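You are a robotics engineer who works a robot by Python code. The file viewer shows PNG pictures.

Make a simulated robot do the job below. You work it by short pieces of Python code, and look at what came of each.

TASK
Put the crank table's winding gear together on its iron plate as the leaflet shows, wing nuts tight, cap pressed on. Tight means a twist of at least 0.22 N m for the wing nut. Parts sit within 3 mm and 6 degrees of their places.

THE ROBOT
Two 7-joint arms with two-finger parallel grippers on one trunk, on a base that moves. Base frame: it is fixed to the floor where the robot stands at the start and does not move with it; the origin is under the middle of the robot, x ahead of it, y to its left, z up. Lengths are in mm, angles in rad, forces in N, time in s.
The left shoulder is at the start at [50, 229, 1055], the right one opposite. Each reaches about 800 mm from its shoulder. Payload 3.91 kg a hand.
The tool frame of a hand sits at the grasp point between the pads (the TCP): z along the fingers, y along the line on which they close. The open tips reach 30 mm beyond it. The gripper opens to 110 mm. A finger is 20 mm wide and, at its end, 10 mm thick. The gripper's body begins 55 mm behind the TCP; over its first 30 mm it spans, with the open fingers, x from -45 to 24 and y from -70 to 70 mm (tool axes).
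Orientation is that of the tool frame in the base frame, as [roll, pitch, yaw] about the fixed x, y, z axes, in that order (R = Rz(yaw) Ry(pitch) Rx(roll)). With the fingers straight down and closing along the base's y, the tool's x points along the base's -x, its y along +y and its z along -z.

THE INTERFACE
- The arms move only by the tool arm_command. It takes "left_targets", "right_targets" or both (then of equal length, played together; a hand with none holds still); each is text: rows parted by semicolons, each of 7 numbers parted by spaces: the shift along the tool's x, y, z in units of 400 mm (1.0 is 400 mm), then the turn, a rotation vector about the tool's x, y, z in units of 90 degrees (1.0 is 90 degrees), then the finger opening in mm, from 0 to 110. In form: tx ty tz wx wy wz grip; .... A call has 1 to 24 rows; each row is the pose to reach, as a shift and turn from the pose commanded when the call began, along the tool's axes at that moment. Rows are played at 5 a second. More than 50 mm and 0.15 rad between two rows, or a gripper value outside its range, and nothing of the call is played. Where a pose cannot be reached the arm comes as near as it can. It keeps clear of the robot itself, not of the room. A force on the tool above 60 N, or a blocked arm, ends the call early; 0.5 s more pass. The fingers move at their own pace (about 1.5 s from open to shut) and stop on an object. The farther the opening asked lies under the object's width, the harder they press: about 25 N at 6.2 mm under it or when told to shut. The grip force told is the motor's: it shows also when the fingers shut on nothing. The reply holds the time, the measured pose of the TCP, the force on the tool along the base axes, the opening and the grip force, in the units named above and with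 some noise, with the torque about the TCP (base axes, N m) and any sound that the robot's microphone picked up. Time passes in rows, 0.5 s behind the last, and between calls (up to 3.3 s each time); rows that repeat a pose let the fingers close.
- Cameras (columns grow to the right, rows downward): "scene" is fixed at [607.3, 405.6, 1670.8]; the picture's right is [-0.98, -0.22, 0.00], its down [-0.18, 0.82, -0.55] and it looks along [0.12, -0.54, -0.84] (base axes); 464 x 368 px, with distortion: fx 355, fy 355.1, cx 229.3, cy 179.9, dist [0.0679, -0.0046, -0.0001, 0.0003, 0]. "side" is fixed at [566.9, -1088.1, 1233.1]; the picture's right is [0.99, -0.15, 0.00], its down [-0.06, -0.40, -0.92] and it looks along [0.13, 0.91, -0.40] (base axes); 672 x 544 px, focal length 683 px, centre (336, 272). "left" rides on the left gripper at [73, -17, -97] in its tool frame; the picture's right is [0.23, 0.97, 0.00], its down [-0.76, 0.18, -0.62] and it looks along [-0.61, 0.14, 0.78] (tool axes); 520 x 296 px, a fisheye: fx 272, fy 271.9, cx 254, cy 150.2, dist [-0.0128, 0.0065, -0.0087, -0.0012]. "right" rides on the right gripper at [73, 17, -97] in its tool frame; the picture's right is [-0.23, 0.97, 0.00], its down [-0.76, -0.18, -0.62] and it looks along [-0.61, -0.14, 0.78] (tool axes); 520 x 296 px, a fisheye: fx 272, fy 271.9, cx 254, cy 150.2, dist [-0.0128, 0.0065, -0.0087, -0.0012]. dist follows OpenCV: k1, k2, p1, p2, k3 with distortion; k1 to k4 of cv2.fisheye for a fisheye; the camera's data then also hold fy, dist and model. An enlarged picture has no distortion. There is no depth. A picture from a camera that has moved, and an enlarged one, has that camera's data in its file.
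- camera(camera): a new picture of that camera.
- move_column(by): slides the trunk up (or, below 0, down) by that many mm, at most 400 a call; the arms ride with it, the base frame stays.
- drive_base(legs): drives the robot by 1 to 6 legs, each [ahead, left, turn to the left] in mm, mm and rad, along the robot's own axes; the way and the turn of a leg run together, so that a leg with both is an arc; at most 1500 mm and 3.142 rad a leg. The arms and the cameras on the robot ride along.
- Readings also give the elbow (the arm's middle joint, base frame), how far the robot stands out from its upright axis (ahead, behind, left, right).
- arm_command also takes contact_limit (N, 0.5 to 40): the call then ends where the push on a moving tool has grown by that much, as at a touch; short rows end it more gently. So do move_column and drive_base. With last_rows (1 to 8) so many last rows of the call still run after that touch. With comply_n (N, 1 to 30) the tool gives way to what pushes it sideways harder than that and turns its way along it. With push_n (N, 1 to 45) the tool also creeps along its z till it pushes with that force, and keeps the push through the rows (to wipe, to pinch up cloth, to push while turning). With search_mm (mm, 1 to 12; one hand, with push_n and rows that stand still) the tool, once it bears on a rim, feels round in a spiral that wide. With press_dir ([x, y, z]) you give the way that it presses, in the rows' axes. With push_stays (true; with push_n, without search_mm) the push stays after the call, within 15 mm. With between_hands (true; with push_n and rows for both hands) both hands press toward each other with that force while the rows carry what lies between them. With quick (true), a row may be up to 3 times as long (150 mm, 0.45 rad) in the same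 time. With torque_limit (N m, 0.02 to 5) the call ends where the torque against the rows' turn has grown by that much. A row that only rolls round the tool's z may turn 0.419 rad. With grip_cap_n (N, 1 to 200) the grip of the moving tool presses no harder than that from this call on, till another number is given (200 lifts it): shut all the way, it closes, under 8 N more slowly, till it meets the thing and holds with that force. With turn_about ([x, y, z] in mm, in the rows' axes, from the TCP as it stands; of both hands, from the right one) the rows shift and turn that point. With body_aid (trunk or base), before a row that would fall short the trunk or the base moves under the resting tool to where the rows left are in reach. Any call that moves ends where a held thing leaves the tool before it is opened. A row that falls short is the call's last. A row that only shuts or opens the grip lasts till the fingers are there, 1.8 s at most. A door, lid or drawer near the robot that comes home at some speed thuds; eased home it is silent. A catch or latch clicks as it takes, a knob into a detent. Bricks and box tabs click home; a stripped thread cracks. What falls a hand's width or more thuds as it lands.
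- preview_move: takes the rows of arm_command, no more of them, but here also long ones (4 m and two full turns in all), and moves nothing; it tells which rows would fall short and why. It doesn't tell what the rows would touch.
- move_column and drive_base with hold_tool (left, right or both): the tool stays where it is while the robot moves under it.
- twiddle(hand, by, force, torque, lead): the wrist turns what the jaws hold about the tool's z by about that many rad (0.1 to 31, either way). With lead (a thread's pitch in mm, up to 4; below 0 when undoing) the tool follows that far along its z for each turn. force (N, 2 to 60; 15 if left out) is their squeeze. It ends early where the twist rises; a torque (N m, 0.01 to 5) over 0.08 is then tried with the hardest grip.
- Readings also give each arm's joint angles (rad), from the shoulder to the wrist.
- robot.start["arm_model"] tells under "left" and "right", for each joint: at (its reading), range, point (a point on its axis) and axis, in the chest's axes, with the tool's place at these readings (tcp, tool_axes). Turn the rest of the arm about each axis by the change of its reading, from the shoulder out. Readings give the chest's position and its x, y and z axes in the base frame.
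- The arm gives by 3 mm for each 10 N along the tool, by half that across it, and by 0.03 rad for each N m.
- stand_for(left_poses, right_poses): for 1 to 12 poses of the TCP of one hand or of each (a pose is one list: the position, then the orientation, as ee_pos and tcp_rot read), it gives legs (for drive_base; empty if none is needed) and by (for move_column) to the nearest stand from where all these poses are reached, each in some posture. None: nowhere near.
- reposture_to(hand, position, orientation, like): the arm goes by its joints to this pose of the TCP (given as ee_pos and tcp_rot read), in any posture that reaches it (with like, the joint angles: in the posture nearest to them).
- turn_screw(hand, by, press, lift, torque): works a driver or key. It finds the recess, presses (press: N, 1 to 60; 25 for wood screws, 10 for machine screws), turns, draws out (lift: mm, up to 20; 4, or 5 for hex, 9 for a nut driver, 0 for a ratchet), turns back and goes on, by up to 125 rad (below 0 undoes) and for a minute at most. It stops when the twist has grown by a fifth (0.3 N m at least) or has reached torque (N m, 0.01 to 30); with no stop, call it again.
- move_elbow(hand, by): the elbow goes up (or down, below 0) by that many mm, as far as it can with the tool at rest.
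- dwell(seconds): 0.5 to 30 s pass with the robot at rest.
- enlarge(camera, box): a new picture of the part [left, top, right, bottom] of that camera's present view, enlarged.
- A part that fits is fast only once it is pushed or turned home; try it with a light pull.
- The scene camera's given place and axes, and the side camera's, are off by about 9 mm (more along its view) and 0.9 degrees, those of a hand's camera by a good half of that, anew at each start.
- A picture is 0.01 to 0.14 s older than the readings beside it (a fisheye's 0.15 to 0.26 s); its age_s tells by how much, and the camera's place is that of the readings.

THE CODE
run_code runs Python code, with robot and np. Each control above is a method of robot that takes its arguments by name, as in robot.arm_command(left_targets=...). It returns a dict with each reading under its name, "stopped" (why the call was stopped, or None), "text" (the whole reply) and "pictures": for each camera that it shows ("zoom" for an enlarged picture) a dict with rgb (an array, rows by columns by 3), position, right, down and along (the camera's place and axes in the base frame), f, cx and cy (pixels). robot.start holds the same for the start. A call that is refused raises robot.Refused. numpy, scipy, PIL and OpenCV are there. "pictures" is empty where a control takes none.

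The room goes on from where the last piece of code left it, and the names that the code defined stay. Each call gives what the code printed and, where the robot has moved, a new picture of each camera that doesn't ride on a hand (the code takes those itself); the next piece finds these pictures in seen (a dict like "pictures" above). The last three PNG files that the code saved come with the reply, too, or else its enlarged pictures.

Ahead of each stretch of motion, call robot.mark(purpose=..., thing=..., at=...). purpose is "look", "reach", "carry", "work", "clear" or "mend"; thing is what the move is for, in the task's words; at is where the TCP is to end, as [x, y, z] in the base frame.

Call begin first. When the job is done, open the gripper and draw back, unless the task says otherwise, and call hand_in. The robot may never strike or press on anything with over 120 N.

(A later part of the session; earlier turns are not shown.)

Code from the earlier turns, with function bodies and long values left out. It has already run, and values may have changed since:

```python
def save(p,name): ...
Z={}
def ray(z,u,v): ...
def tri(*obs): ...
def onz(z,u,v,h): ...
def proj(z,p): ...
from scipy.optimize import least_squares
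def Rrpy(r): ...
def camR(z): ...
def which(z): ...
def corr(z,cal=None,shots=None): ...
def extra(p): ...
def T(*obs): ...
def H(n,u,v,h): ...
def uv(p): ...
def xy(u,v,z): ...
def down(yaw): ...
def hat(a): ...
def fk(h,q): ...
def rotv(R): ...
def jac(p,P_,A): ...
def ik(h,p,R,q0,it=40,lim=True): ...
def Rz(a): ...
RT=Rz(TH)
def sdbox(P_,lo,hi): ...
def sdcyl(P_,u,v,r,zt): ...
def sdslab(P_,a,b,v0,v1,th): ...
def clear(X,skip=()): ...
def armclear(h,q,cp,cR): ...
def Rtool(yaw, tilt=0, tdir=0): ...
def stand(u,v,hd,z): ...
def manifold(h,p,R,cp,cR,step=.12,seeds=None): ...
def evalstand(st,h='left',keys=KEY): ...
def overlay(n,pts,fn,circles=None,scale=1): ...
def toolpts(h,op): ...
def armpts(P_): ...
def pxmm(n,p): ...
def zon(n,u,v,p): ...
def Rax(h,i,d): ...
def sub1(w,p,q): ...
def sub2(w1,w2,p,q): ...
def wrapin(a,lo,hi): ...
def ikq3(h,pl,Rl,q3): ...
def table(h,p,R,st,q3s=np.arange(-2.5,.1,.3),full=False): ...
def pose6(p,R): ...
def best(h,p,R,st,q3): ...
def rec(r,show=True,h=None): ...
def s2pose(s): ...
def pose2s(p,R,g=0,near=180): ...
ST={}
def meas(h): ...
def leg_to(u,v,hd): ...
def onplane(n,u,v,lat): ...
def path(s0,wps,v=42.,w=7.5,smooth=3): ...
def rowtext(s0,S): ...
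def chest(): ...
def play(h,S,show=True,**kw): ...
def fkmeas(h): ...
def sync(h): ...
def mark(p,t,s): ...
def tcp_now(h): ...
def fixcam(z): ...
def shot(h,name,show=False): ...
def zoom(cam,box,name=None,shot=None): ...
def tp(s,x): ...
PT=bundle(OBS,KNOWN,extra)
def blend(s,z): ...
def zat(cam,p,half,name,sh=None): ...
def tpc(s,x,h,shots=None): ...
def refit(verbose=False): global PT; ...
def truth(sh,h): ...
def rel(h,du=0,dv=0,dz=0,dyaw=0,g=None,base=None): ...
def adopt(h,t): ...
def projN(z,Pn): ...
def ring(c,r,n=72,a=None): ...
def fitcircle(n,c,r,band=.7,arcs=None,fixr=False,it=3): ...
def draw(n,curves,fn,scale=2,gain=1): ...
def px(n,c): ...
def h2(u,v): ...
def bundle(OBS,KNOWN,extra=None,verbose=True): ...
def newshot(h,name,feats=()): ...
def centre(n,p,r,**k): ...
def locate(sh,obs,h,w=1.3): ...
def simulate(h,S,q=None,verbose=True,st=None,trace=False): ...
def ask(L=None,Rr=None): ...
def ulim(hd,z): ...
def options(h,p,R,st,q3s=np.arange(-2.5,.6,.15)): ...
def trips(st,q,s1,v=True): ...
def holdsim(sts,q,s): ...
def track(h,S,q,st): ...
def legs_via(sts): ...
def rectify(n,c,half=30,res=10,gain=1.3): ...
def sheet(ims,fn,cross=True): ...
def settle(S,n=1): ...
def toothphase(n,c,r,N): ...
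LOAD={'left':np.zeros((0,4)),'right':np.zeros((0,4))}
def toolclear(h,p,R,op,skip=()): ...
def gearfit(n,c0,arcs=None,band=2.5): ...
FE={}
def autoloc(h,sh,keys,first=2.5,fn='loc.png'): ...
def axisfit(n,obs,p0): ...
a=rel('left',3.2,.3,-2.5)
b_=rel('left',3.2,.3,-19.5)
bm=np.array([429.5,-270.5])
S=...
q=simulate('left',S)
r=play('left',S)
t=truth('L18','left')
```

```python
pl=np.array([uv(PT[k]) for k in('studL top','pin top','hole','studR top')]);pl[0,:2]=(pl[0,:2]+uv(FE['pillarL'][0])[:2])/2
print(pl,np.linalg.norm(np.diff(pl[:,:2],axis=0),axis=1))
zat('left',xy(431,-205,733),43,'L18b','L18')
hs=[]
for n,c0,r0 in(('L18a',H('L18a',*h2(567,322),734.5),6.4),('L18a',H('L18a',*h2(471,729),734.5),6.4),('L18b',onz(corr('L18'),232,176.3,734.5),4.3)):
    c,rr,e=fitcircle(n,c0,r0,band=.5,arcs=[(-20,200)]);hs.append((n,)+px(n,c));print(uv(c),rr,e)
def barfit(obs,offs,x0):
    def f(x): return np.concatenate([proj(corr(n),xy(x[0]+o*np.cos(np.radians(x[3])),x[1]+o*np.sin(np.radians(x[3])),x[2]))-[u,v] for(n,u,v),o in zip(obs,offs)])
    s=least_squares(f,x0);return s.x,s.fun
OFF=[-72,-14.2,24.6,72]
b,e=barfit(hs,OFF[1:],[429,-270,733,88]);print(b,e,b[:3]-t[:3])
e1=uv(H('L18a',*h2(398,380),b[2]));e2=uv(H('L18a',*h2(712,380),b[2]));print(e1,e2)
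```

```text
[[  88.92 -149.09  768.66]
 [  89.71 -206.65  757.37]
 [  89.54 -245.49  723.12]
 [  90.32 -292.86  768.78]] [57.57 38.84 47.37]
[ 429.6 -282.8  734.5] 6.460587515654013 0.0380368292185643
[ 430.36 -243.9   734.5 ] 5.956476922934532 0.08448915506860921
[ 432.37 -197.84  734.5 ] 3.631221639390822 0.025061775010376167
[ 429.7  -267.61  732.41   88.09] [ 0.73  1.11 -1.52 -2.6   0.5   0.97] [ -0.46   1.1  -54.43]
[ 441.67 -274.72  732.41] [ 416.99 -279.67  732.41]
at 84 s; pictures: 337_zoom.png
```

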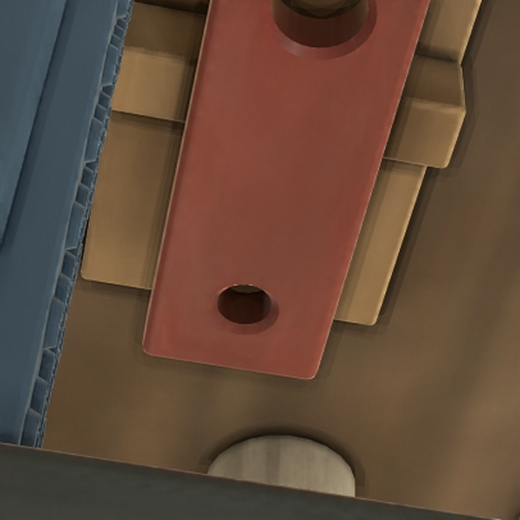

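```python
b,e=barfit([hs[0],('L18a',)+h2(471,728),('L18b',246,308)],OFF[1:],[429,-270,733,88]);print(b,e,b[:3]-t[:3])
d=b[:3]-t[:3]
g=rel('left',d[0],d[1],d[2]+30-7.2,dyaw=b[3]+180-t[3],g=36);print(g)
S=np.vstack([settle(path(ST['left'],[(g,11)],smooth=2)),rel('left',g=14,base=g),rel('left',g=14,base=g)]);simulate('left',S)
r=play('left',S);print(r['left_opening'])
shot('left','L19');t=truth('L19','left');zat('left',xy(t[0],t[1]+5,t[2]-25),65,'L19a','L19');zat('side',xy(429,-280,740),24,'S20')
draw('L19a',[],'a.png',gain=1.5,scale=1.5);draw('S20',[],'b.png',scale=1,gain=1.4)
```

```text
[ 429.75 -268.32  733.67   88.42] [ 1.04 -0.15 -2.17  0.44  0.71 -0.2 ] [ -0.41   0.39 -53.17]
[ 429.09 -270.11  756.63  268.41    0.      0.     36.  ]
rows 7 arm (19, 'leaf', 3) tool (21, 'pink', 3) unreached [] 
  q end [ 0.93  1.15 -1.89  0.9  -1.11  0.71 -0.84] 
  min [ 0.93  1.15 -1.91  0.9  -1.19  0.71 -0.84] max [ 1.    1.23 -1.89  1.01 -1.11  0.74 -0.78]
stopped: None clock 85.9
left [ 428.68 -268.98  755.8   268.69    0.2    -0.12   23.9 ] F [ 0.78 -0.54  1.1 ] M [-0.03 -0.04  0.01] grip 24.9 q [ 0.92  1.15 -1.88  0.9  -1.11  0.72 -0.84] elbow [ 267.14 -142.9  1170.2 ] chest z 1259.6
23.9
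cam-derived minus reading [-2.09 -0.48  1.22]
at 86 s; pictures: scene, side, a.png, b.png
```

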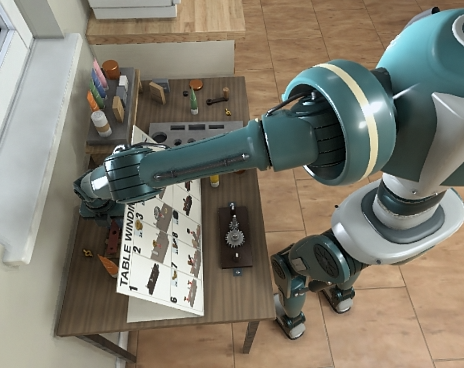

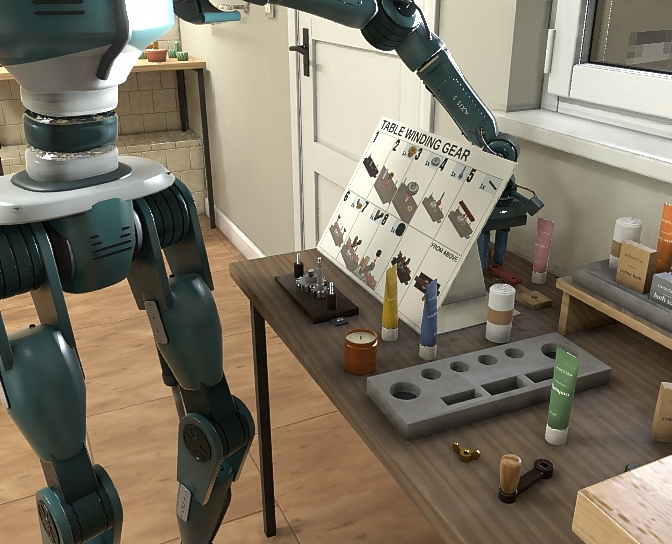

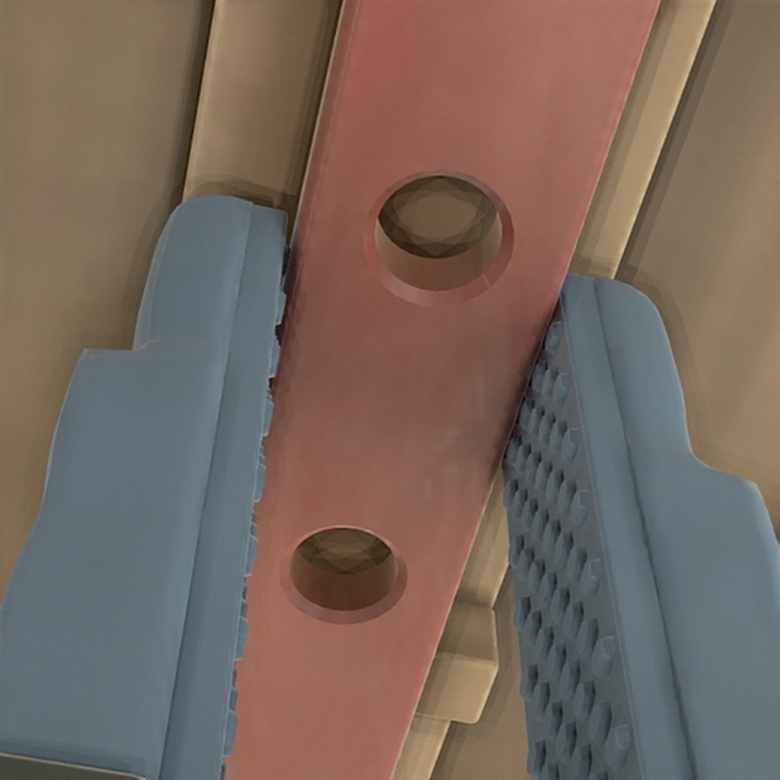

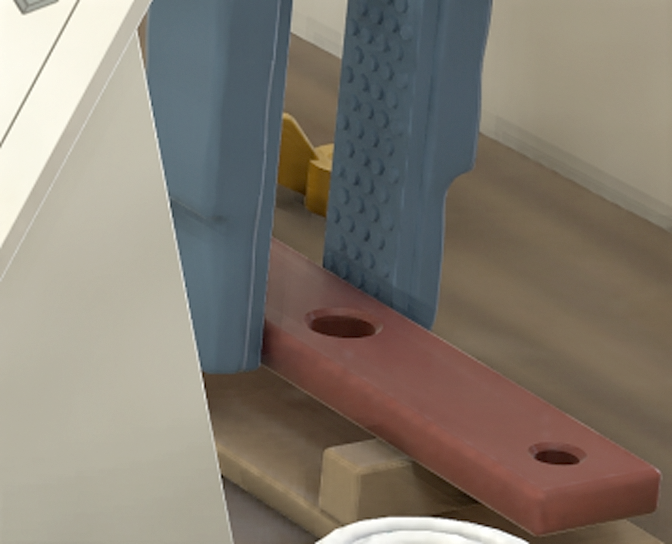

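```python
LOAD['left']=np.array([(x,y,26,6) for x in np.linspace(-79,79,12) for y in(-7,7)])
bc=np.array([(pl[0,0]+pl[3,0])/2,(pl[0,1]+pl[3,1])/2]);print(bc)
mark('carry','bridge',(bc[0],bc[1],779))
r=play('left',path(ST['left'],[(rel('left',dz=14),5)],smooth=2));print(r['left_opening'])
shot('left','L20');zat('side',xy(429,-280,750),24,'S21');draw('S21',[],'b.png',scale=1,gain=1.4)
SA=path(ST['left'],[(rel('left',dz=30),22),(428,-272,1010,268,0,0,14),(420,-272,1045,258,0,0,14),(275,-272,1050,200,0,0,14),(150,-250,945,135,0,0,14),(bc[0],bc[1],870,92,0,0,14),((bc[0],bc[1],838,90.5,0,0,14),18)],v=40,w=8.2);q=simulate('left',SA)
```

```text
[  89.62 -220.97]
stopped: None clock 87.1
left [ 430.03 -268.64  769.1   268.57    0.2    -0.18   23.9 ] F [ 0.04 -0.22 -3.4 ] M [ 0.02 -0.01  0.  ] grip 24.4 q [ 0.96  1.2  -1.89  0.96 -1.16  0.73 -0.8 ] elbow [ 272.17 -135.62 1177.  ] chest z 1259.6
23.9
cam-derived minus reading [-1.75  0.75 -0.29]
rows 32 arm (32, 'leaf', 0) tool (17, 'leaf', 17) unreached [] 
  q end [ 1.03  1.42 -2.19  2.36 -2.61  0.95 -2.19] 
  min [ 0.98  1.21 -2.19  0.99 -2.61  0.73 -2.22] max [ 1.54  1.85 -1.61  2.48 -1.18  1.5  -0.58]
at 87 s; pictures: scene, side, b.png
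```

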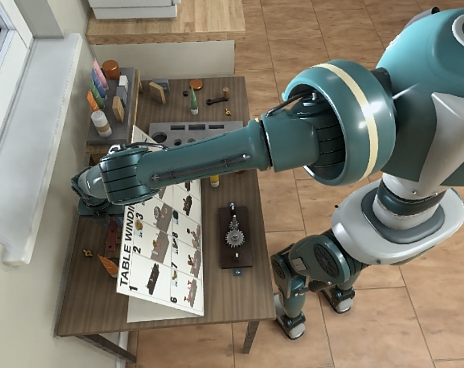

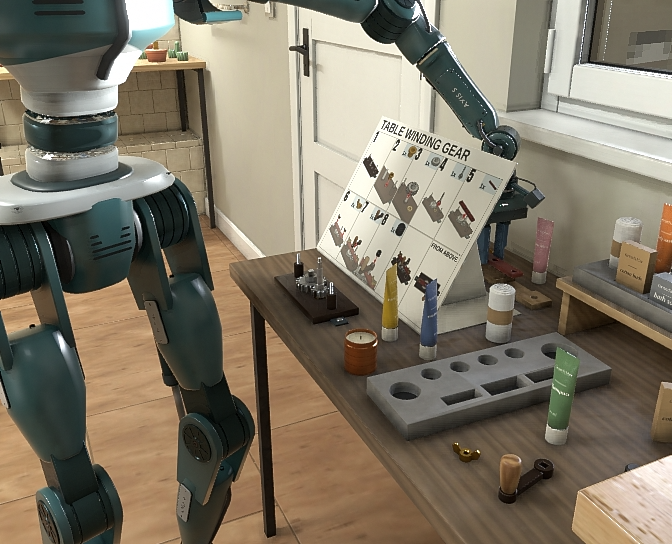

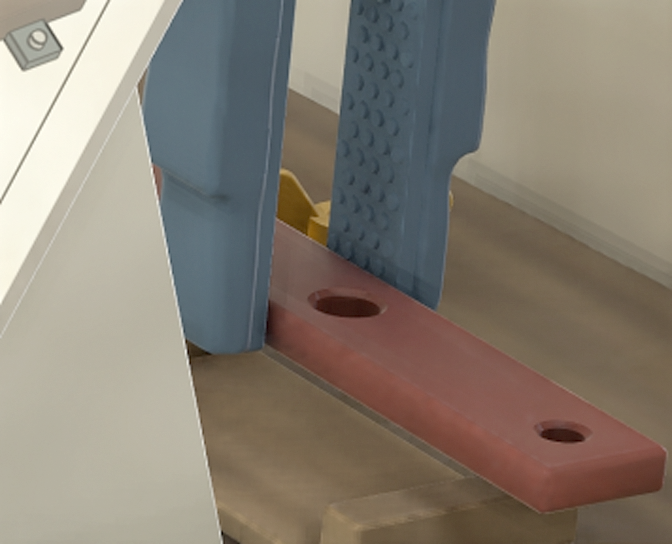

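```python
S1=path(ST['left'],[(rel('left',dz=30),22),(428,-275,1030,268,0,0,14)],v=40);q=simulate('left',S1)
S2=settle(path(S1[-1],[(400,-290,1052,250,0,0,14),(245,-320,1052,195,0,0,14),(135,-300,935,135,0,0,14),(96,-255,865,102,0,0,14),((bc[0],bc[1],835,90.5,0,0,14),20)],v=42,w=8.5));q=simulate('left',S2,q)
r=play('left',S1)
if not r['stopped'] and r['left_opening']>22:
    r=play('left',S2);print(r['left_opening'])
    shot('left','L21',True);zat('side',xy(89,-221,785),50,'S22');save(Z['S22'],'b.png')
```

```text
rows 10 arm (31, 'leaf', 0) tool (23, 'pink', 0) unreached [] 
  q end [ 1.52  1.64 -1.65  1.5  -1.56  1.44 -0.56] 
  min [ 0.98  1.21 -1.91  0.99 -1.56  0.73 -0.78] max [ 1.52  1.64 -1.65  1.5  -1.18  1.44 -0.56]
rows 25 arm (163, 'wall', 0) tool (34, 'leaf', 10) unreached [] 
  q end [ 1.    1.41 -2.16  2.35 -2.62  0.94 -2.19] 
  min [ 1.    1.41 -2.16  1.51 -2.62  0.94 -2.19] max [ 1.55  1.69 -1.61  2.41 -1.56  1.51 -0.59]
stopped: None clock 89.5
left [ 427.68 -274.21 1029.6   268.11    0.09   -0.06   23.9 ] F [ 0.25  0.14 -2.2 ] M [-0.01 -0.04  0.02] grip 24.9 q [ 1.42  1.64 -1.55  1.5  -1.55  1.44 -0.57] elbow [ 261.22  -27.78 1260.  ] chest z 1259.6
stopped: None clock 95.0
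left [  89.46 -219.68  835.1    90.6     0.04   -0.17   23.9 ] F [ 0.04  0.51 -1.8 ] M [ 0.01 -0.   -0.02] grip 24.4 q [ 0.96  1.42 -2.12  2.35 -2.61  0.95 -2.2 ] elbow [ 271.8   -72.72 1215.7 ] chest z 1260.4
23.9
cam-derived minus reading [-0.46 -2.21  1.09]
at 95 s; pictures: scene, side, L21.png, b.png
```

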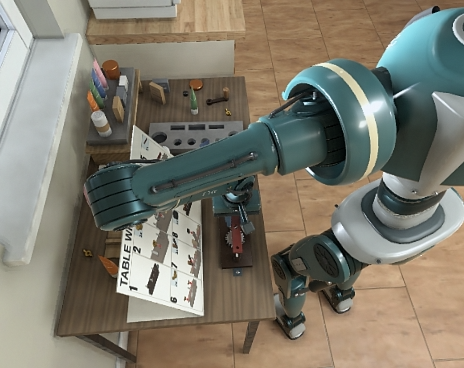

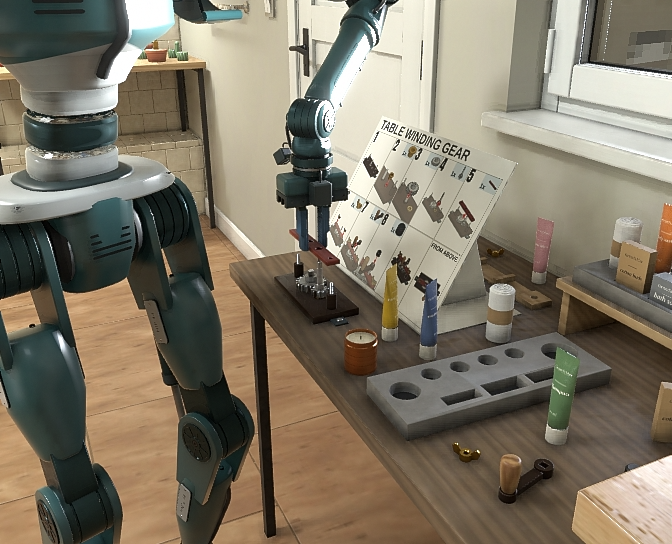

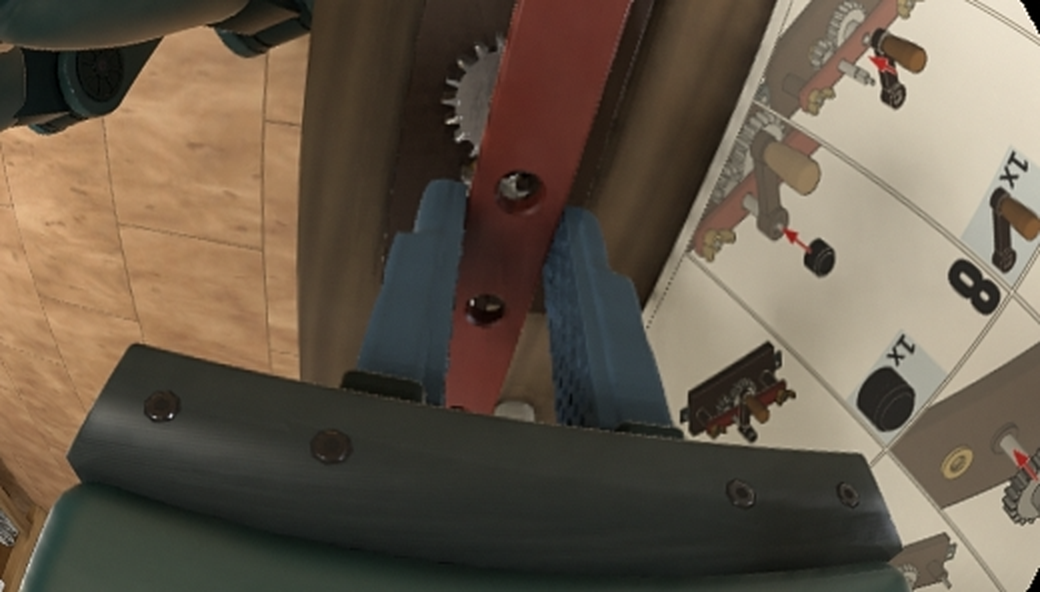

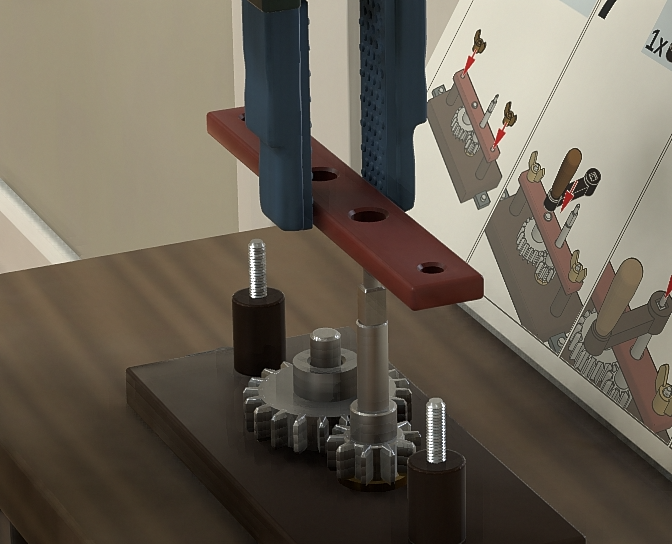

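```python
zat('side',xy(89,-265,790),26,'S22a');zat('side',xy(89,-165,795),22,'S22b')
zat('scene',xy(89,-160,775),26,'C22');zat('left',xy(80,-207,738),45,'L21g','L21');t=truth('L21','left');zat('left',xy(t[0],t[1]-5,t[2]-22),60,'L21a','L21')
def holes(b): return [xy(b[0]+o*np.cos(np.radians(b[3])),b[1]+o*np.sin(np.radians(b[3])),b[2]) for o in OFF]
b0=np.array([t[0],t[1],t[2]-22,t[3]+180]);print(b0)
hh=holes(b0)
draw('S22a',[ring(hh[2],6.4,36),ring(hh[3],4.4,36),[PT['studR top'],PT['hole']+[0,0,53.3]]],'a.png',gain=1.5,scale=1.6)
draw('C22',[ring(hh[0],4.4,36),ring(*FE['lugL'],36),[PT['studL top']]],'b.png',gain=1.5)
draw('L21a',[ring(hh[1],6.4),ring(hh[2],6.4),ring(FE['gear'][0],22.4)],'c.png',gain=1.7)
```

```text
[  89.7  -220.38  814.01  270.52]
at 95 s; pictures: a.png, b.png, c.png
```

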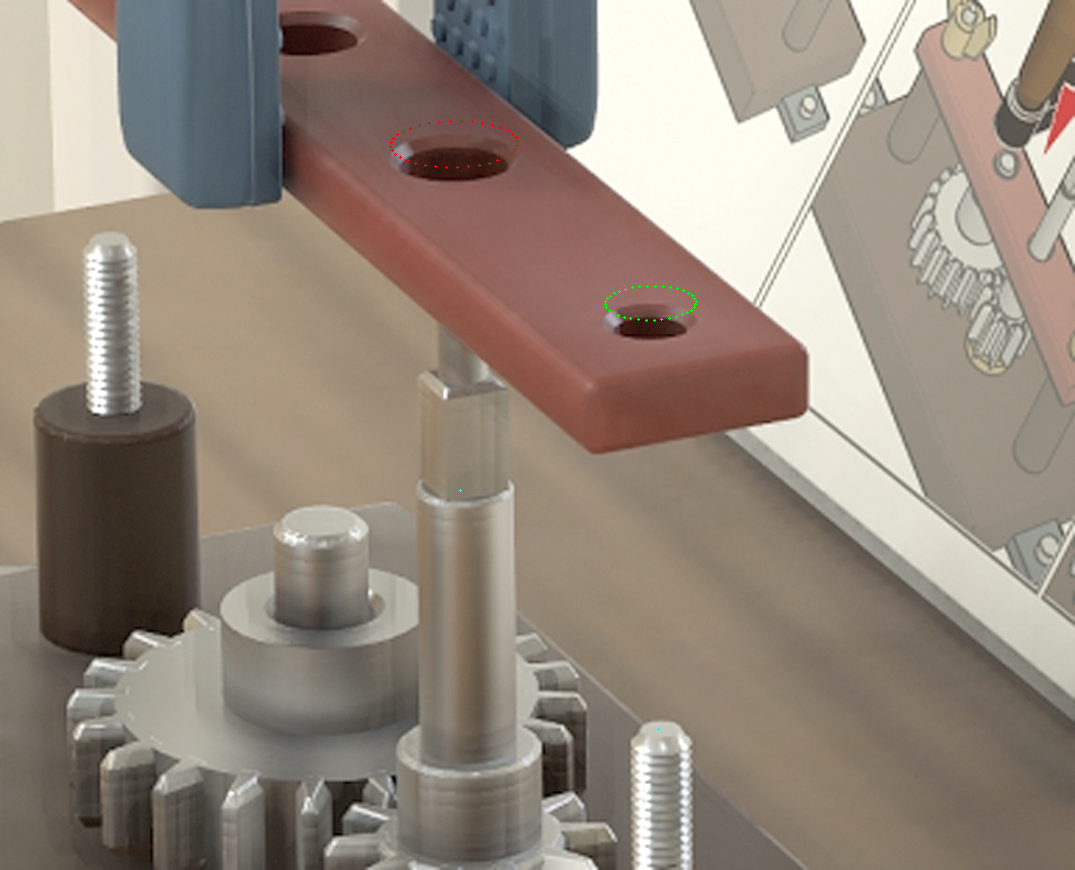

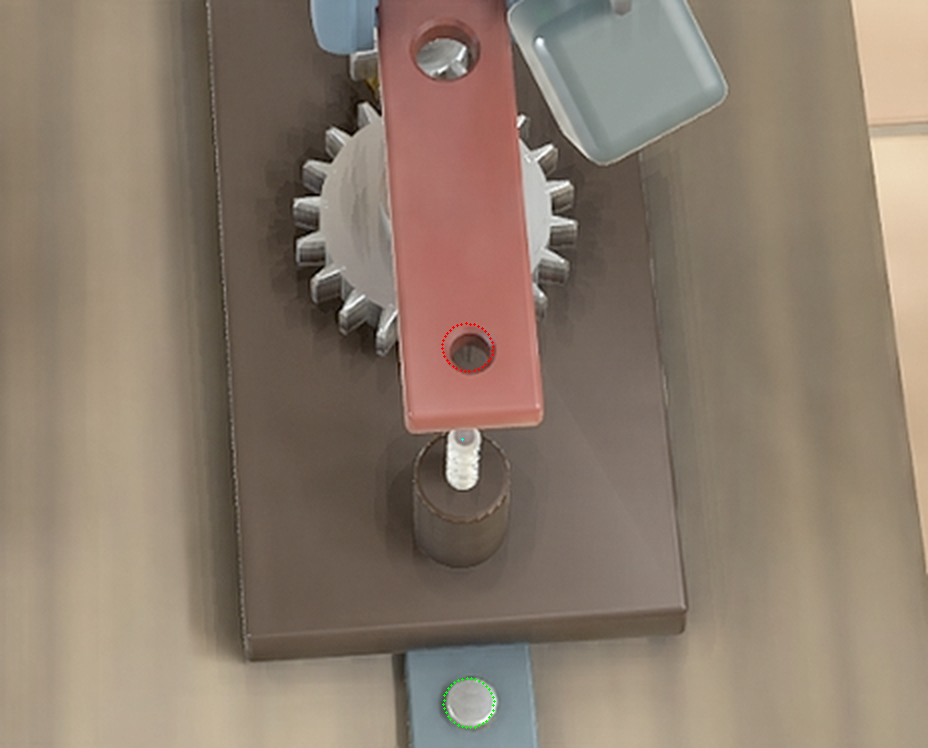

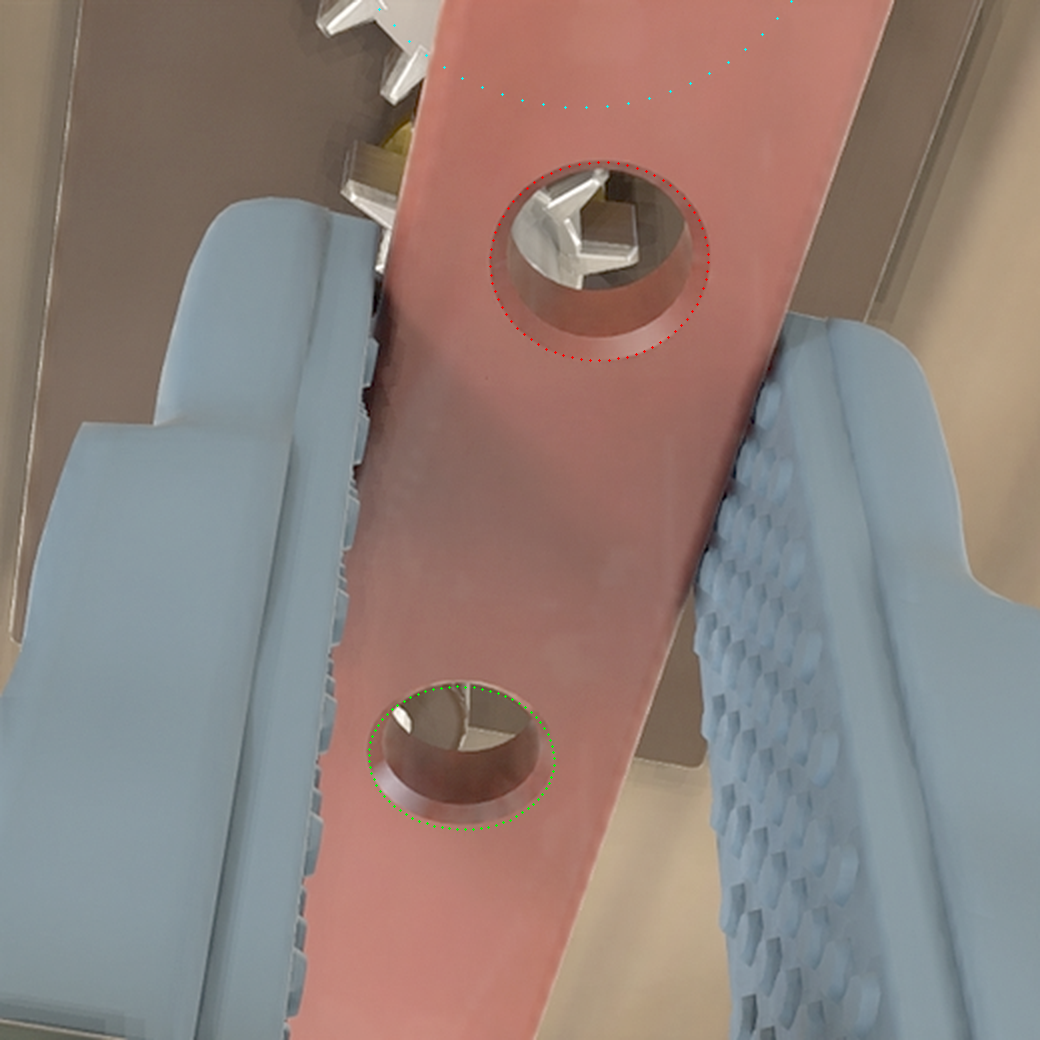

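```python
def hs_(u,v,k): return ((u+.5)/k-.5,(v+.5)/k-.5)
def holes(b): return [xy(b[0]+o*np.cos(np.radians(b[3])),b[1]+o*np.sin(np.radians(b[3])),b[2]+(o*np.radians(b[4]) if len(b)>4 else 0)) for o in OFF]
ob=[('S22a',hs_(453-1.5,157-.5,1.6),2),('S22a',hs_(649-1.5,320-.5,1.6),3),('S22a',hs_(303-1.5,32,1.6),1),('C22',hs_(470-1.5,351,2),0),('C22',hs_(445-1.5,50,2),1)]
def f(x):
    hh=holes(x);return np.concatenate([(proj(corr(n),hh[i])-p)*(1 if n[0]=='S' else 2) for n,p,i in ob])
s=least_squares(f,np.r_[b0,0]);bb=s.x;print(bb,s.fun)
pdir=np.degrees(np.arctan2(pl[3,1]-pl[0,1],pl[3,0]-pl[0,0]))%360;print('plate',bc,pdir)
c,rr,e=fitcircle('L21g',FE['gear'][0],22.4,band=1.2,arcs=[(100,250)],fixr=True,it=4);print('gear seen at',uv(c)-uv(FE['gear'][0]),e)
print([uv(h_)[:2]-p[:2] for h_,p in zip(holes(bb),pl)],t)
```

```text
[  89.5  -220.16  812.77  270.44   -0.37] [ 0.03  0.22 -0.06 -0.26 -0.34  0.07 -0.02 -0.67 -0.38  0.57]
plate [  89.62 -220.97] 270.5572959209745
gear seen at [-0.02 -0.98  0.  ] 0.0715104124970985
[array([0.03, 0.93]), array([-0.32,  0.69]), array([0.15, 0.74]), array([-0.27,  0.71])] [  89.7  -220.38  836.01   90.52    0.02   -0.2    14.  ]
at 95 s; pictures: none, as the robot has not moved
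```

```python
a=rel('left',.1,-.65,-7,.1);a[5]+=.3;b_=rel('left',dz=-25.5,base=a)
r=play('left',settle(np.vstack([path(ST['left'],[(a,5),(b_,5)],smooth=1)])),contact_limit=6)
shot('left','L22');t=truth('L22','left');print(t)
zat('side',xy(89,-255,770),26,'S23');zat('scene',xy(89,-160,765),26,'C23')
hh=holes([bc[0],bc[1],780.3,pdir])
draw('S23',[ring(hh[2],6.4,36),ring(hh[3],4.4,36),ring(hh[1],6.4,36)],'a.png',gain=1.5,scale=1.6)
draw('C23',[ring(hh[0],4.4,36),ring(*FE['lugL'],36),ring(hh[1],6.4,36)],'b.png',gain=1.5)
```

```text
stopped: None clock 96.8
left [  91.12 -220.06  802.2    90.6     0.03    0.34   23.9 ] F [-0.01  1.04 -2.5 ] M [0.01 0.02 0.01] grip 24.8 q [ 0.9   1.33 -2.12  2.24 -2.68  0.89 -2.13] elbow [ 269.7   -91.06 1197.2 ] chest z 1260.4
cam-derived minus reading [-1.27 -3.17  0.21]
[  90.54 -221.25  802.8    90.58    0.03    0.35   14.  ]
at 97 s; pictures: scene, side, a.png, b.png
```

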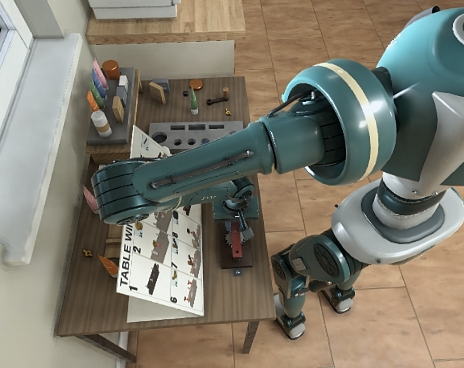

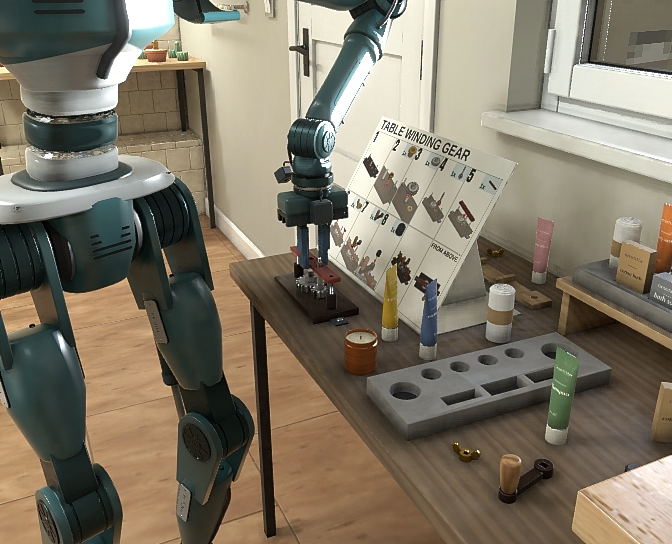

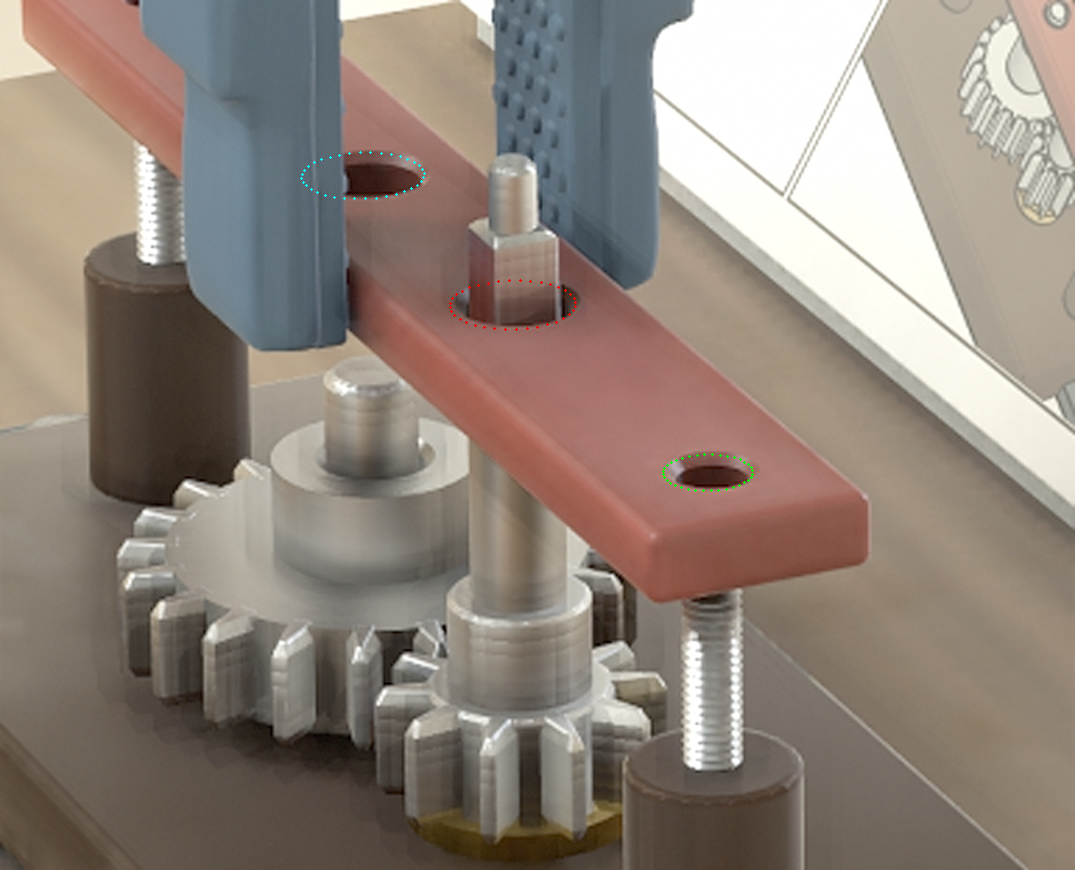

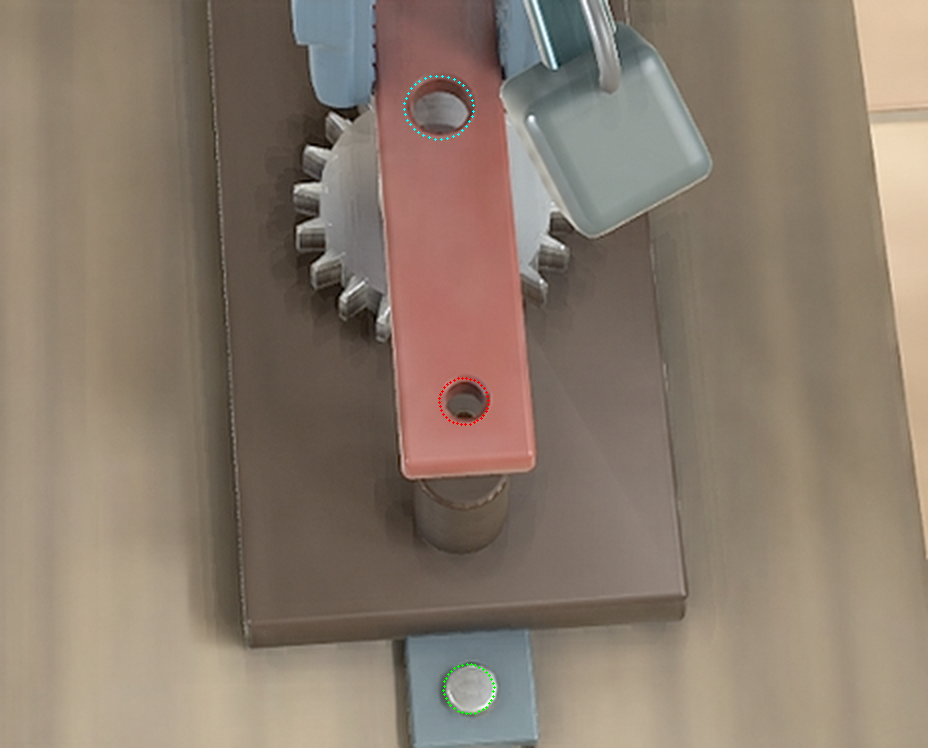

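```python
b_=rel('left',dz=-25.6)
r=play('left',settle(path(ST['left'],[(b_,4)],smooth=1)),contact_limit=8)
zat('side',xy(89,-240,760),34,'S24');hh=holes([bc[0],bc[1],756.7,pdir])
draw('S24',[ring(hh[2],6.4,36),ring(hh[3],4.4,36),ring(hh[1],6.4,36),ring(hh[0],4.4,36)],'a.png',gain=1.5,scale=1.6)
```

```text
stopped: stopped in row 8 (left hand): the force on the tool changed by as much as was asked; the commanded pose now lies on the row's line, as far along as the tool got clock 99.0
left [  90.2  -221.46  780.5    90.54    0.03    0.34   23.9 ] F [ 0.47  0.18 -1.7 ] M [ 0.01 -0.02  0.03] grip 24.6 q [ 0.86  1.27 -2.12  2.17 -2.71  0.85 -2.09] elbow [ 271.71 -104.24 1181.  ] chest z 1260.3
STOP: stopped in row 8 (left hand): the force on the tool changed by as much as was asked; the commanded pose now lies on the row's line, as far along as the tool got
at 99 s; pictures: scene, side, a.png
```

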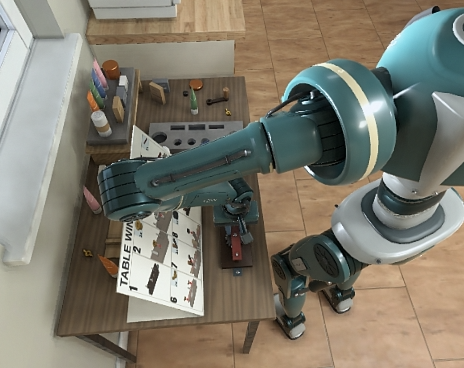

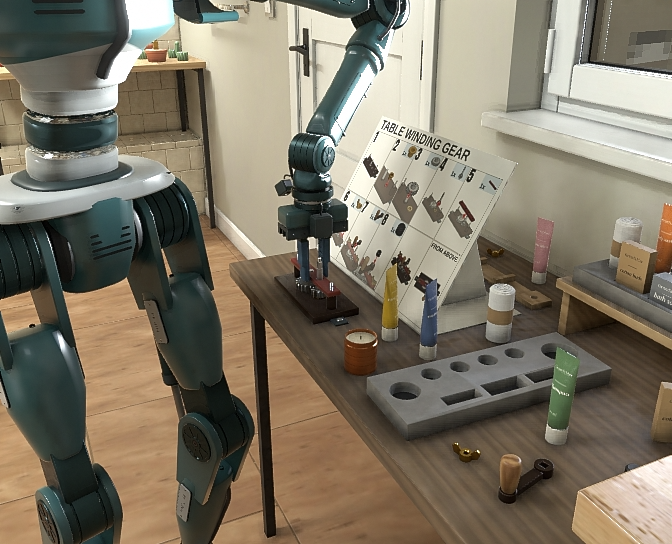

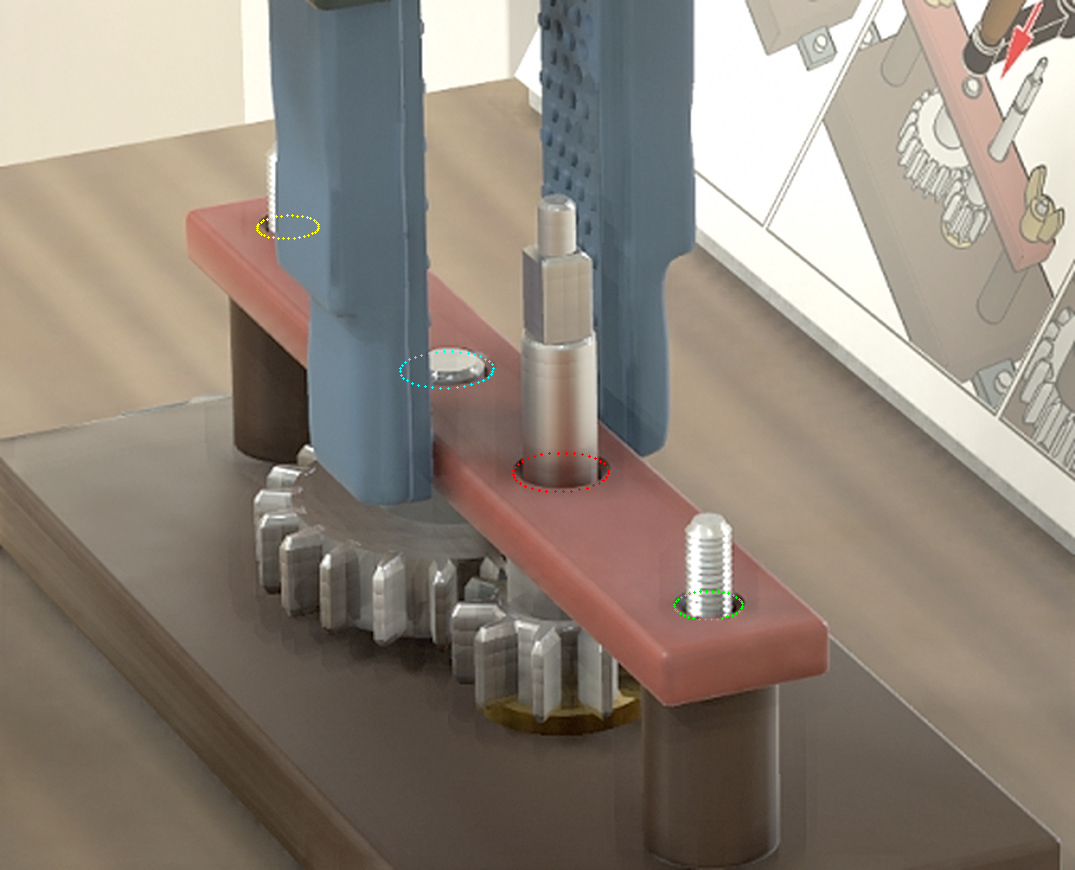

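```python
LOAD['left']=np.zeros((0,4));mark('clear','bridge',rel('left',dz=55))
r=play('left',np.vstack([rel('left',g=36)]))
sync('left');ST['left'][6]=36
def lean(tip,yaw,tilt,g,off=0):
    """state with the finger tips' middle at tip (table frame), leaning toward the camera side"""
    s=np.array([0,0,0,yaw,tilt*np.cos(np.radians(yaw)),tilt*np.sin(np.radians(yaw)),g],float);R=RT.T@s2pose(s)[1];s[:3]=np.array(tip)-30*R[:,2]+off*R[:,0];return s
n2=np.array([497,-196,713.])
stn=(-257,-189,-67.5,1260)
for y in(155,160,165,170,175):
    o=[]
    for tl in(8,10,12):
        s=lean(n2,y,tl,28);p,R=s2pose(s);op=options('left',p,R,stn,np.array([-1.5,-1.8,-2.1]));o.append((tl,round(toolclear('left',p,R,28)[0]),[(round(c),round(q[6],2)) for c,m,q in op]))
    print(y,o)
gN=lean(n2,168,10,28);hN=lean(n2+[-6,0,32],168,10,28)
S1=path(ST['left'],[(rel('left',dz=58),26),(140,-290,900,125,0,0,30),(270,-290,1035,180,0,0,28),(442,-225,1035,208,0,0,28),(444,-220,870,208,0,0,28)],v=45,w=8.3)
S2=settle(path(S1[-1],[(452,-212,825,195,-2,0,28),(hN,16)],v=22,w=6))
q=simulate('left',S1);q=simulate('left',S2,q,trace=True);q=simulate('left',path(hN,[gN],v=10),q)
```

```text
stopped: None clock 99.5
left [  90.11 -221.75  780.6    90.54    0.03    0.34   35.7 ] F [ 0.1  -0.03  0.6 ] M [-0.01 -0.01 -0.04] grip 0.1 q [ 0.86  1.27 -2.12  2.17 -2.71  0.85 -2.09] elbow [ 271.18 -104.61 1183.3 ] chest z 1260.4
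155 [(8, 8, [(7, np.float64(2.99)), (7, np.float64(2.9))]), (10, 8, [(14, np.float64(2.92))]), (12, 9, [(21, np.float64(2.94))])]
160 [(8, 17, []), (10, 17, []), (12, 18, [])]
165 [(8, 25, [(9, np.float64(-3.0))]), (10, 26, [(16, np.float64(-2.94)), (16, np.float64(-3.0))]), (12, 22, [(16, np.float64(-2.87)), (20, np.float64(-2.94))])]
170 [(8, 27, [(10, np.float64(-2.88)), (10, np.float64(-2.94))]), (10, 23, [(17, np.float64(-2.81)), (17, np.float64(-2.87)), (17, np.float64(-2.97))]), (12, 18, [(16, np.float64(-2.74)), (19, np.float64(-2.8)), (22, np.float64(-2.9))])]
175 [(8, 23, [(10, np.float64(-2.77)), (10, np.float64(-2.83)), (10, np.float64(-2.91))]), (10, 18, [(17, np.float64(-2.69)), (17, np.float64(-2.75)), (17, np.float64(-2.84))]), (12, 14, [(16, np.float64(-2.61)), (19, np.float64(-2.67)), (22, np.float64(-2.76))])]
rows 23 arm (64, 'sill', 22) tool (23, 'leaf', 22) unreached [] 
  q end [ 1.24  1.52 -1.94  1.26 -1.34  0.9  -1.82] 
  min [ 0.87  1.29 -2.12  1.26 -2.7   0.86 -2.17] max [ 1.45  1.8  -1.59  2.37 -1.34  1.44 -1.63]
0 [ 444.93 -219.07  864.75  206.48   -0.23    0.     28.  ] [ 1.23  1.51 -1.95  1.25 -1.33  0.88 -1.85] 60 sill 22 leaf
1 [ 447.56 -216.44  849.96  202.21   -0.89    0.     28.  ] [ 1.19  1.48 -1.97  1.21 -1.29  0.83 -1.94] 50 sill 24 leaf
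2 [ 451.73 -212.84  831.28  196.39   -1.91    0.07   28.  ] [ 1.14  1.44 -1.99  1.16 -1.24  0.76 -2.08] 39 sill 24 sill
3 [ 457.55 -209.24  817.05  190.64   -3.27    0.34   28.  ] [ 1.1   1.4  -2.    1.11 -1.19  0.7  -2.21] 31 sill 29 sill
4 [ 464.6  -205.65  806.24  184.96   -4.89    0.77   28.  ] [ 1.05  1.38 -2.    1.06 -1.15  0.65 -2.34] 27 sill 26 orange
5 [ 471.73 -202.06  795.63  179.28   -6.53    1.21   28.  ] [ 1.    1.35 -2.    1.01 -1.11  0.6  -2.47] 23 sill 19 orange
6 [ 478.86 -198.47  785.03  173.61   -8.16    1.65   28.  ] [ 0.95  1.32 -1.98  0.96 -1.05  0.55 -2.62] 21 sill 18 orange
7 [ 484.06 -195.85  777.29  169.47   -9.36    1.97   28.  ] [ 0.9   1.29 -1.97  0.92 -1.01  0.52 -2.72] 20 sill 22 orange
8 [ 485.9  -194.92  774.54  168.     -9.78    2.08   28.  ] [ 0.89  1.28 -1.96  0.9  -1.    0.51 -2.76] 19 sill 24 orange
9 [ 485.9  -194.92  774.54  168.     -9.78    2.08   28.  ] [ 0.89  1.28 -1.96  0.9  -1.    0.51 -2.76] 19 sill 24 orange
rows 10 arm (19, 'sill', 8) tool (18, 'orange', 6) unreached [] 
  q end [ 0.89  1.28 -1.96  0.9  -1.    0.51 -2.76] 
  min [ 0.89  1.28 -2.    0.9  -1.33  0.51 -2.76] max [ 1.23  1.51 -1.95  1.25 -1.    0.88 -1.85]
rows 6 arm (16, 'sill', 3) tool (24, 'orange', 0) unreached [] 
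  q end [ 0.73  1.15 -1.87  0.67 -0.81  0.53 -2.94] 
  min [ 0.73  1.15 -1.95  0.67 -0.99  0.51 -2.94] max [ 0.88  1.28 -1.87  0.89 -0.81  0.53 -2.77]
at 100 s; pictures: scene, side
```

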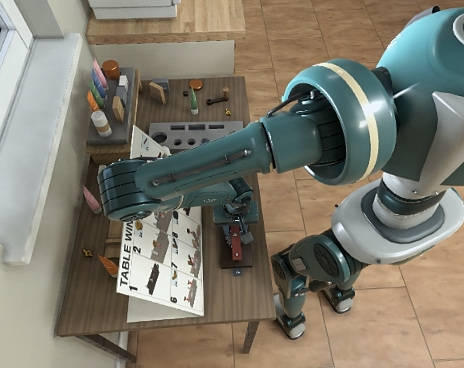

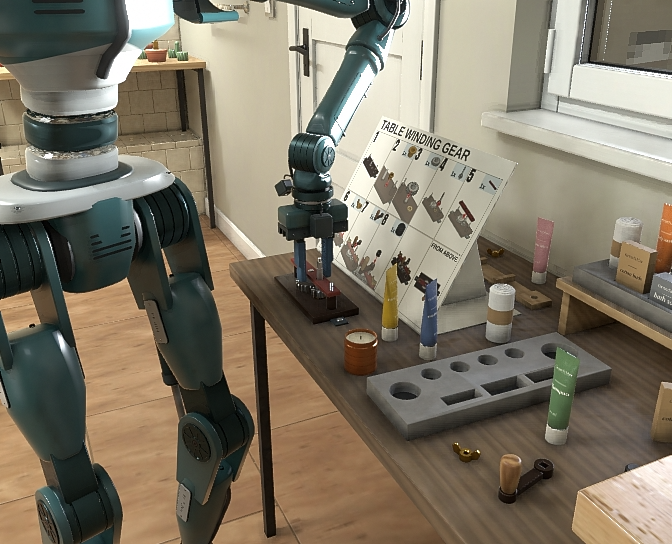

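```python
gN=lean(n2,171,10,28);hN=lean(n2+[-6,0,30],171,10,28)
mark('reach','wing nut',gN)
r=play('left',S1)
print(r['left_joint angles'])
if not r['stopped']:
    S2=settle(path(ST['left'],[(452,-212,825,195,-2,0,28),(hN,16)],v=22,w=6));q=simulate('left',S2)
    if abs(q[2]+1.9)<.5:
        r=play('left',S2)
        shot('left','L23',True);zat('left',xy(497,-196,719),43,'L23a','L23');t=truth('L23','left');print(t)
        zat('side',xy(492,-196,735),28,'S25')
        draw('L23a',[ring(PT['nut2'],7.6)],'a.png',gain=1.6)
        draw('S25',[[tp('L23',[x,y,30]) for x in(-10,10) for y in(-24,-14.5,14.5,24)],ring(PT['nut2'],7.6)],'b.png',scale=1.3,gain=1.4)
```

```text
stopped: None clock 104.6
left [ 444.28 -221.03  867.8   207.78   -0.16   -0.19   28.  ] F [ 0.1  -0.03  0.  ] M [0.01 0.02 0.  ] grip 0.0 q [ 1.05  1.52 -1.75  1.25 -1.35  0.91 -1.82] elbow [ 267.94  -56.29 1240.8 ] chest z 1261.8
[1.049, 1.517, -1.747, 1.251, -1.351, 0.906, -1.817]
rows 10 arm (20, 'sill', 7) tool (16, 'orange', 6) unreached [] 
  q end [ 0.77  1.28 -1.78  0.88 -1.1   0.55 -2.68] 
  min [ 0.77  1.28 -1.81  0.88 -1.34  0.55 -2.68] max [ 1.04  1.51 -1.75  1.24 -1.1   0.89 -1.85]
stopped: None clock 106.8
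left [ 485.55 -195.11  771.9   170.97   -9.95    1.26   28.  ] F [ 0.37 -0.52  0.2 ] M [0.02 0.01 0.03] grip 0.1 q [ 0.75  1.28 -1.75  0.88 -1.12  0.55 -2.66] elbow [ 271.27 -102.87 1181.5 ] chest z 1261.8
cam-derived minus reading [1.01 0.74 1.18]
[ 485.82 -194.87  772.53  170.99   -9.97    1.39   28.  ]
at 107 s; pictures: scene, side, L23.png, a.png, b.png
```

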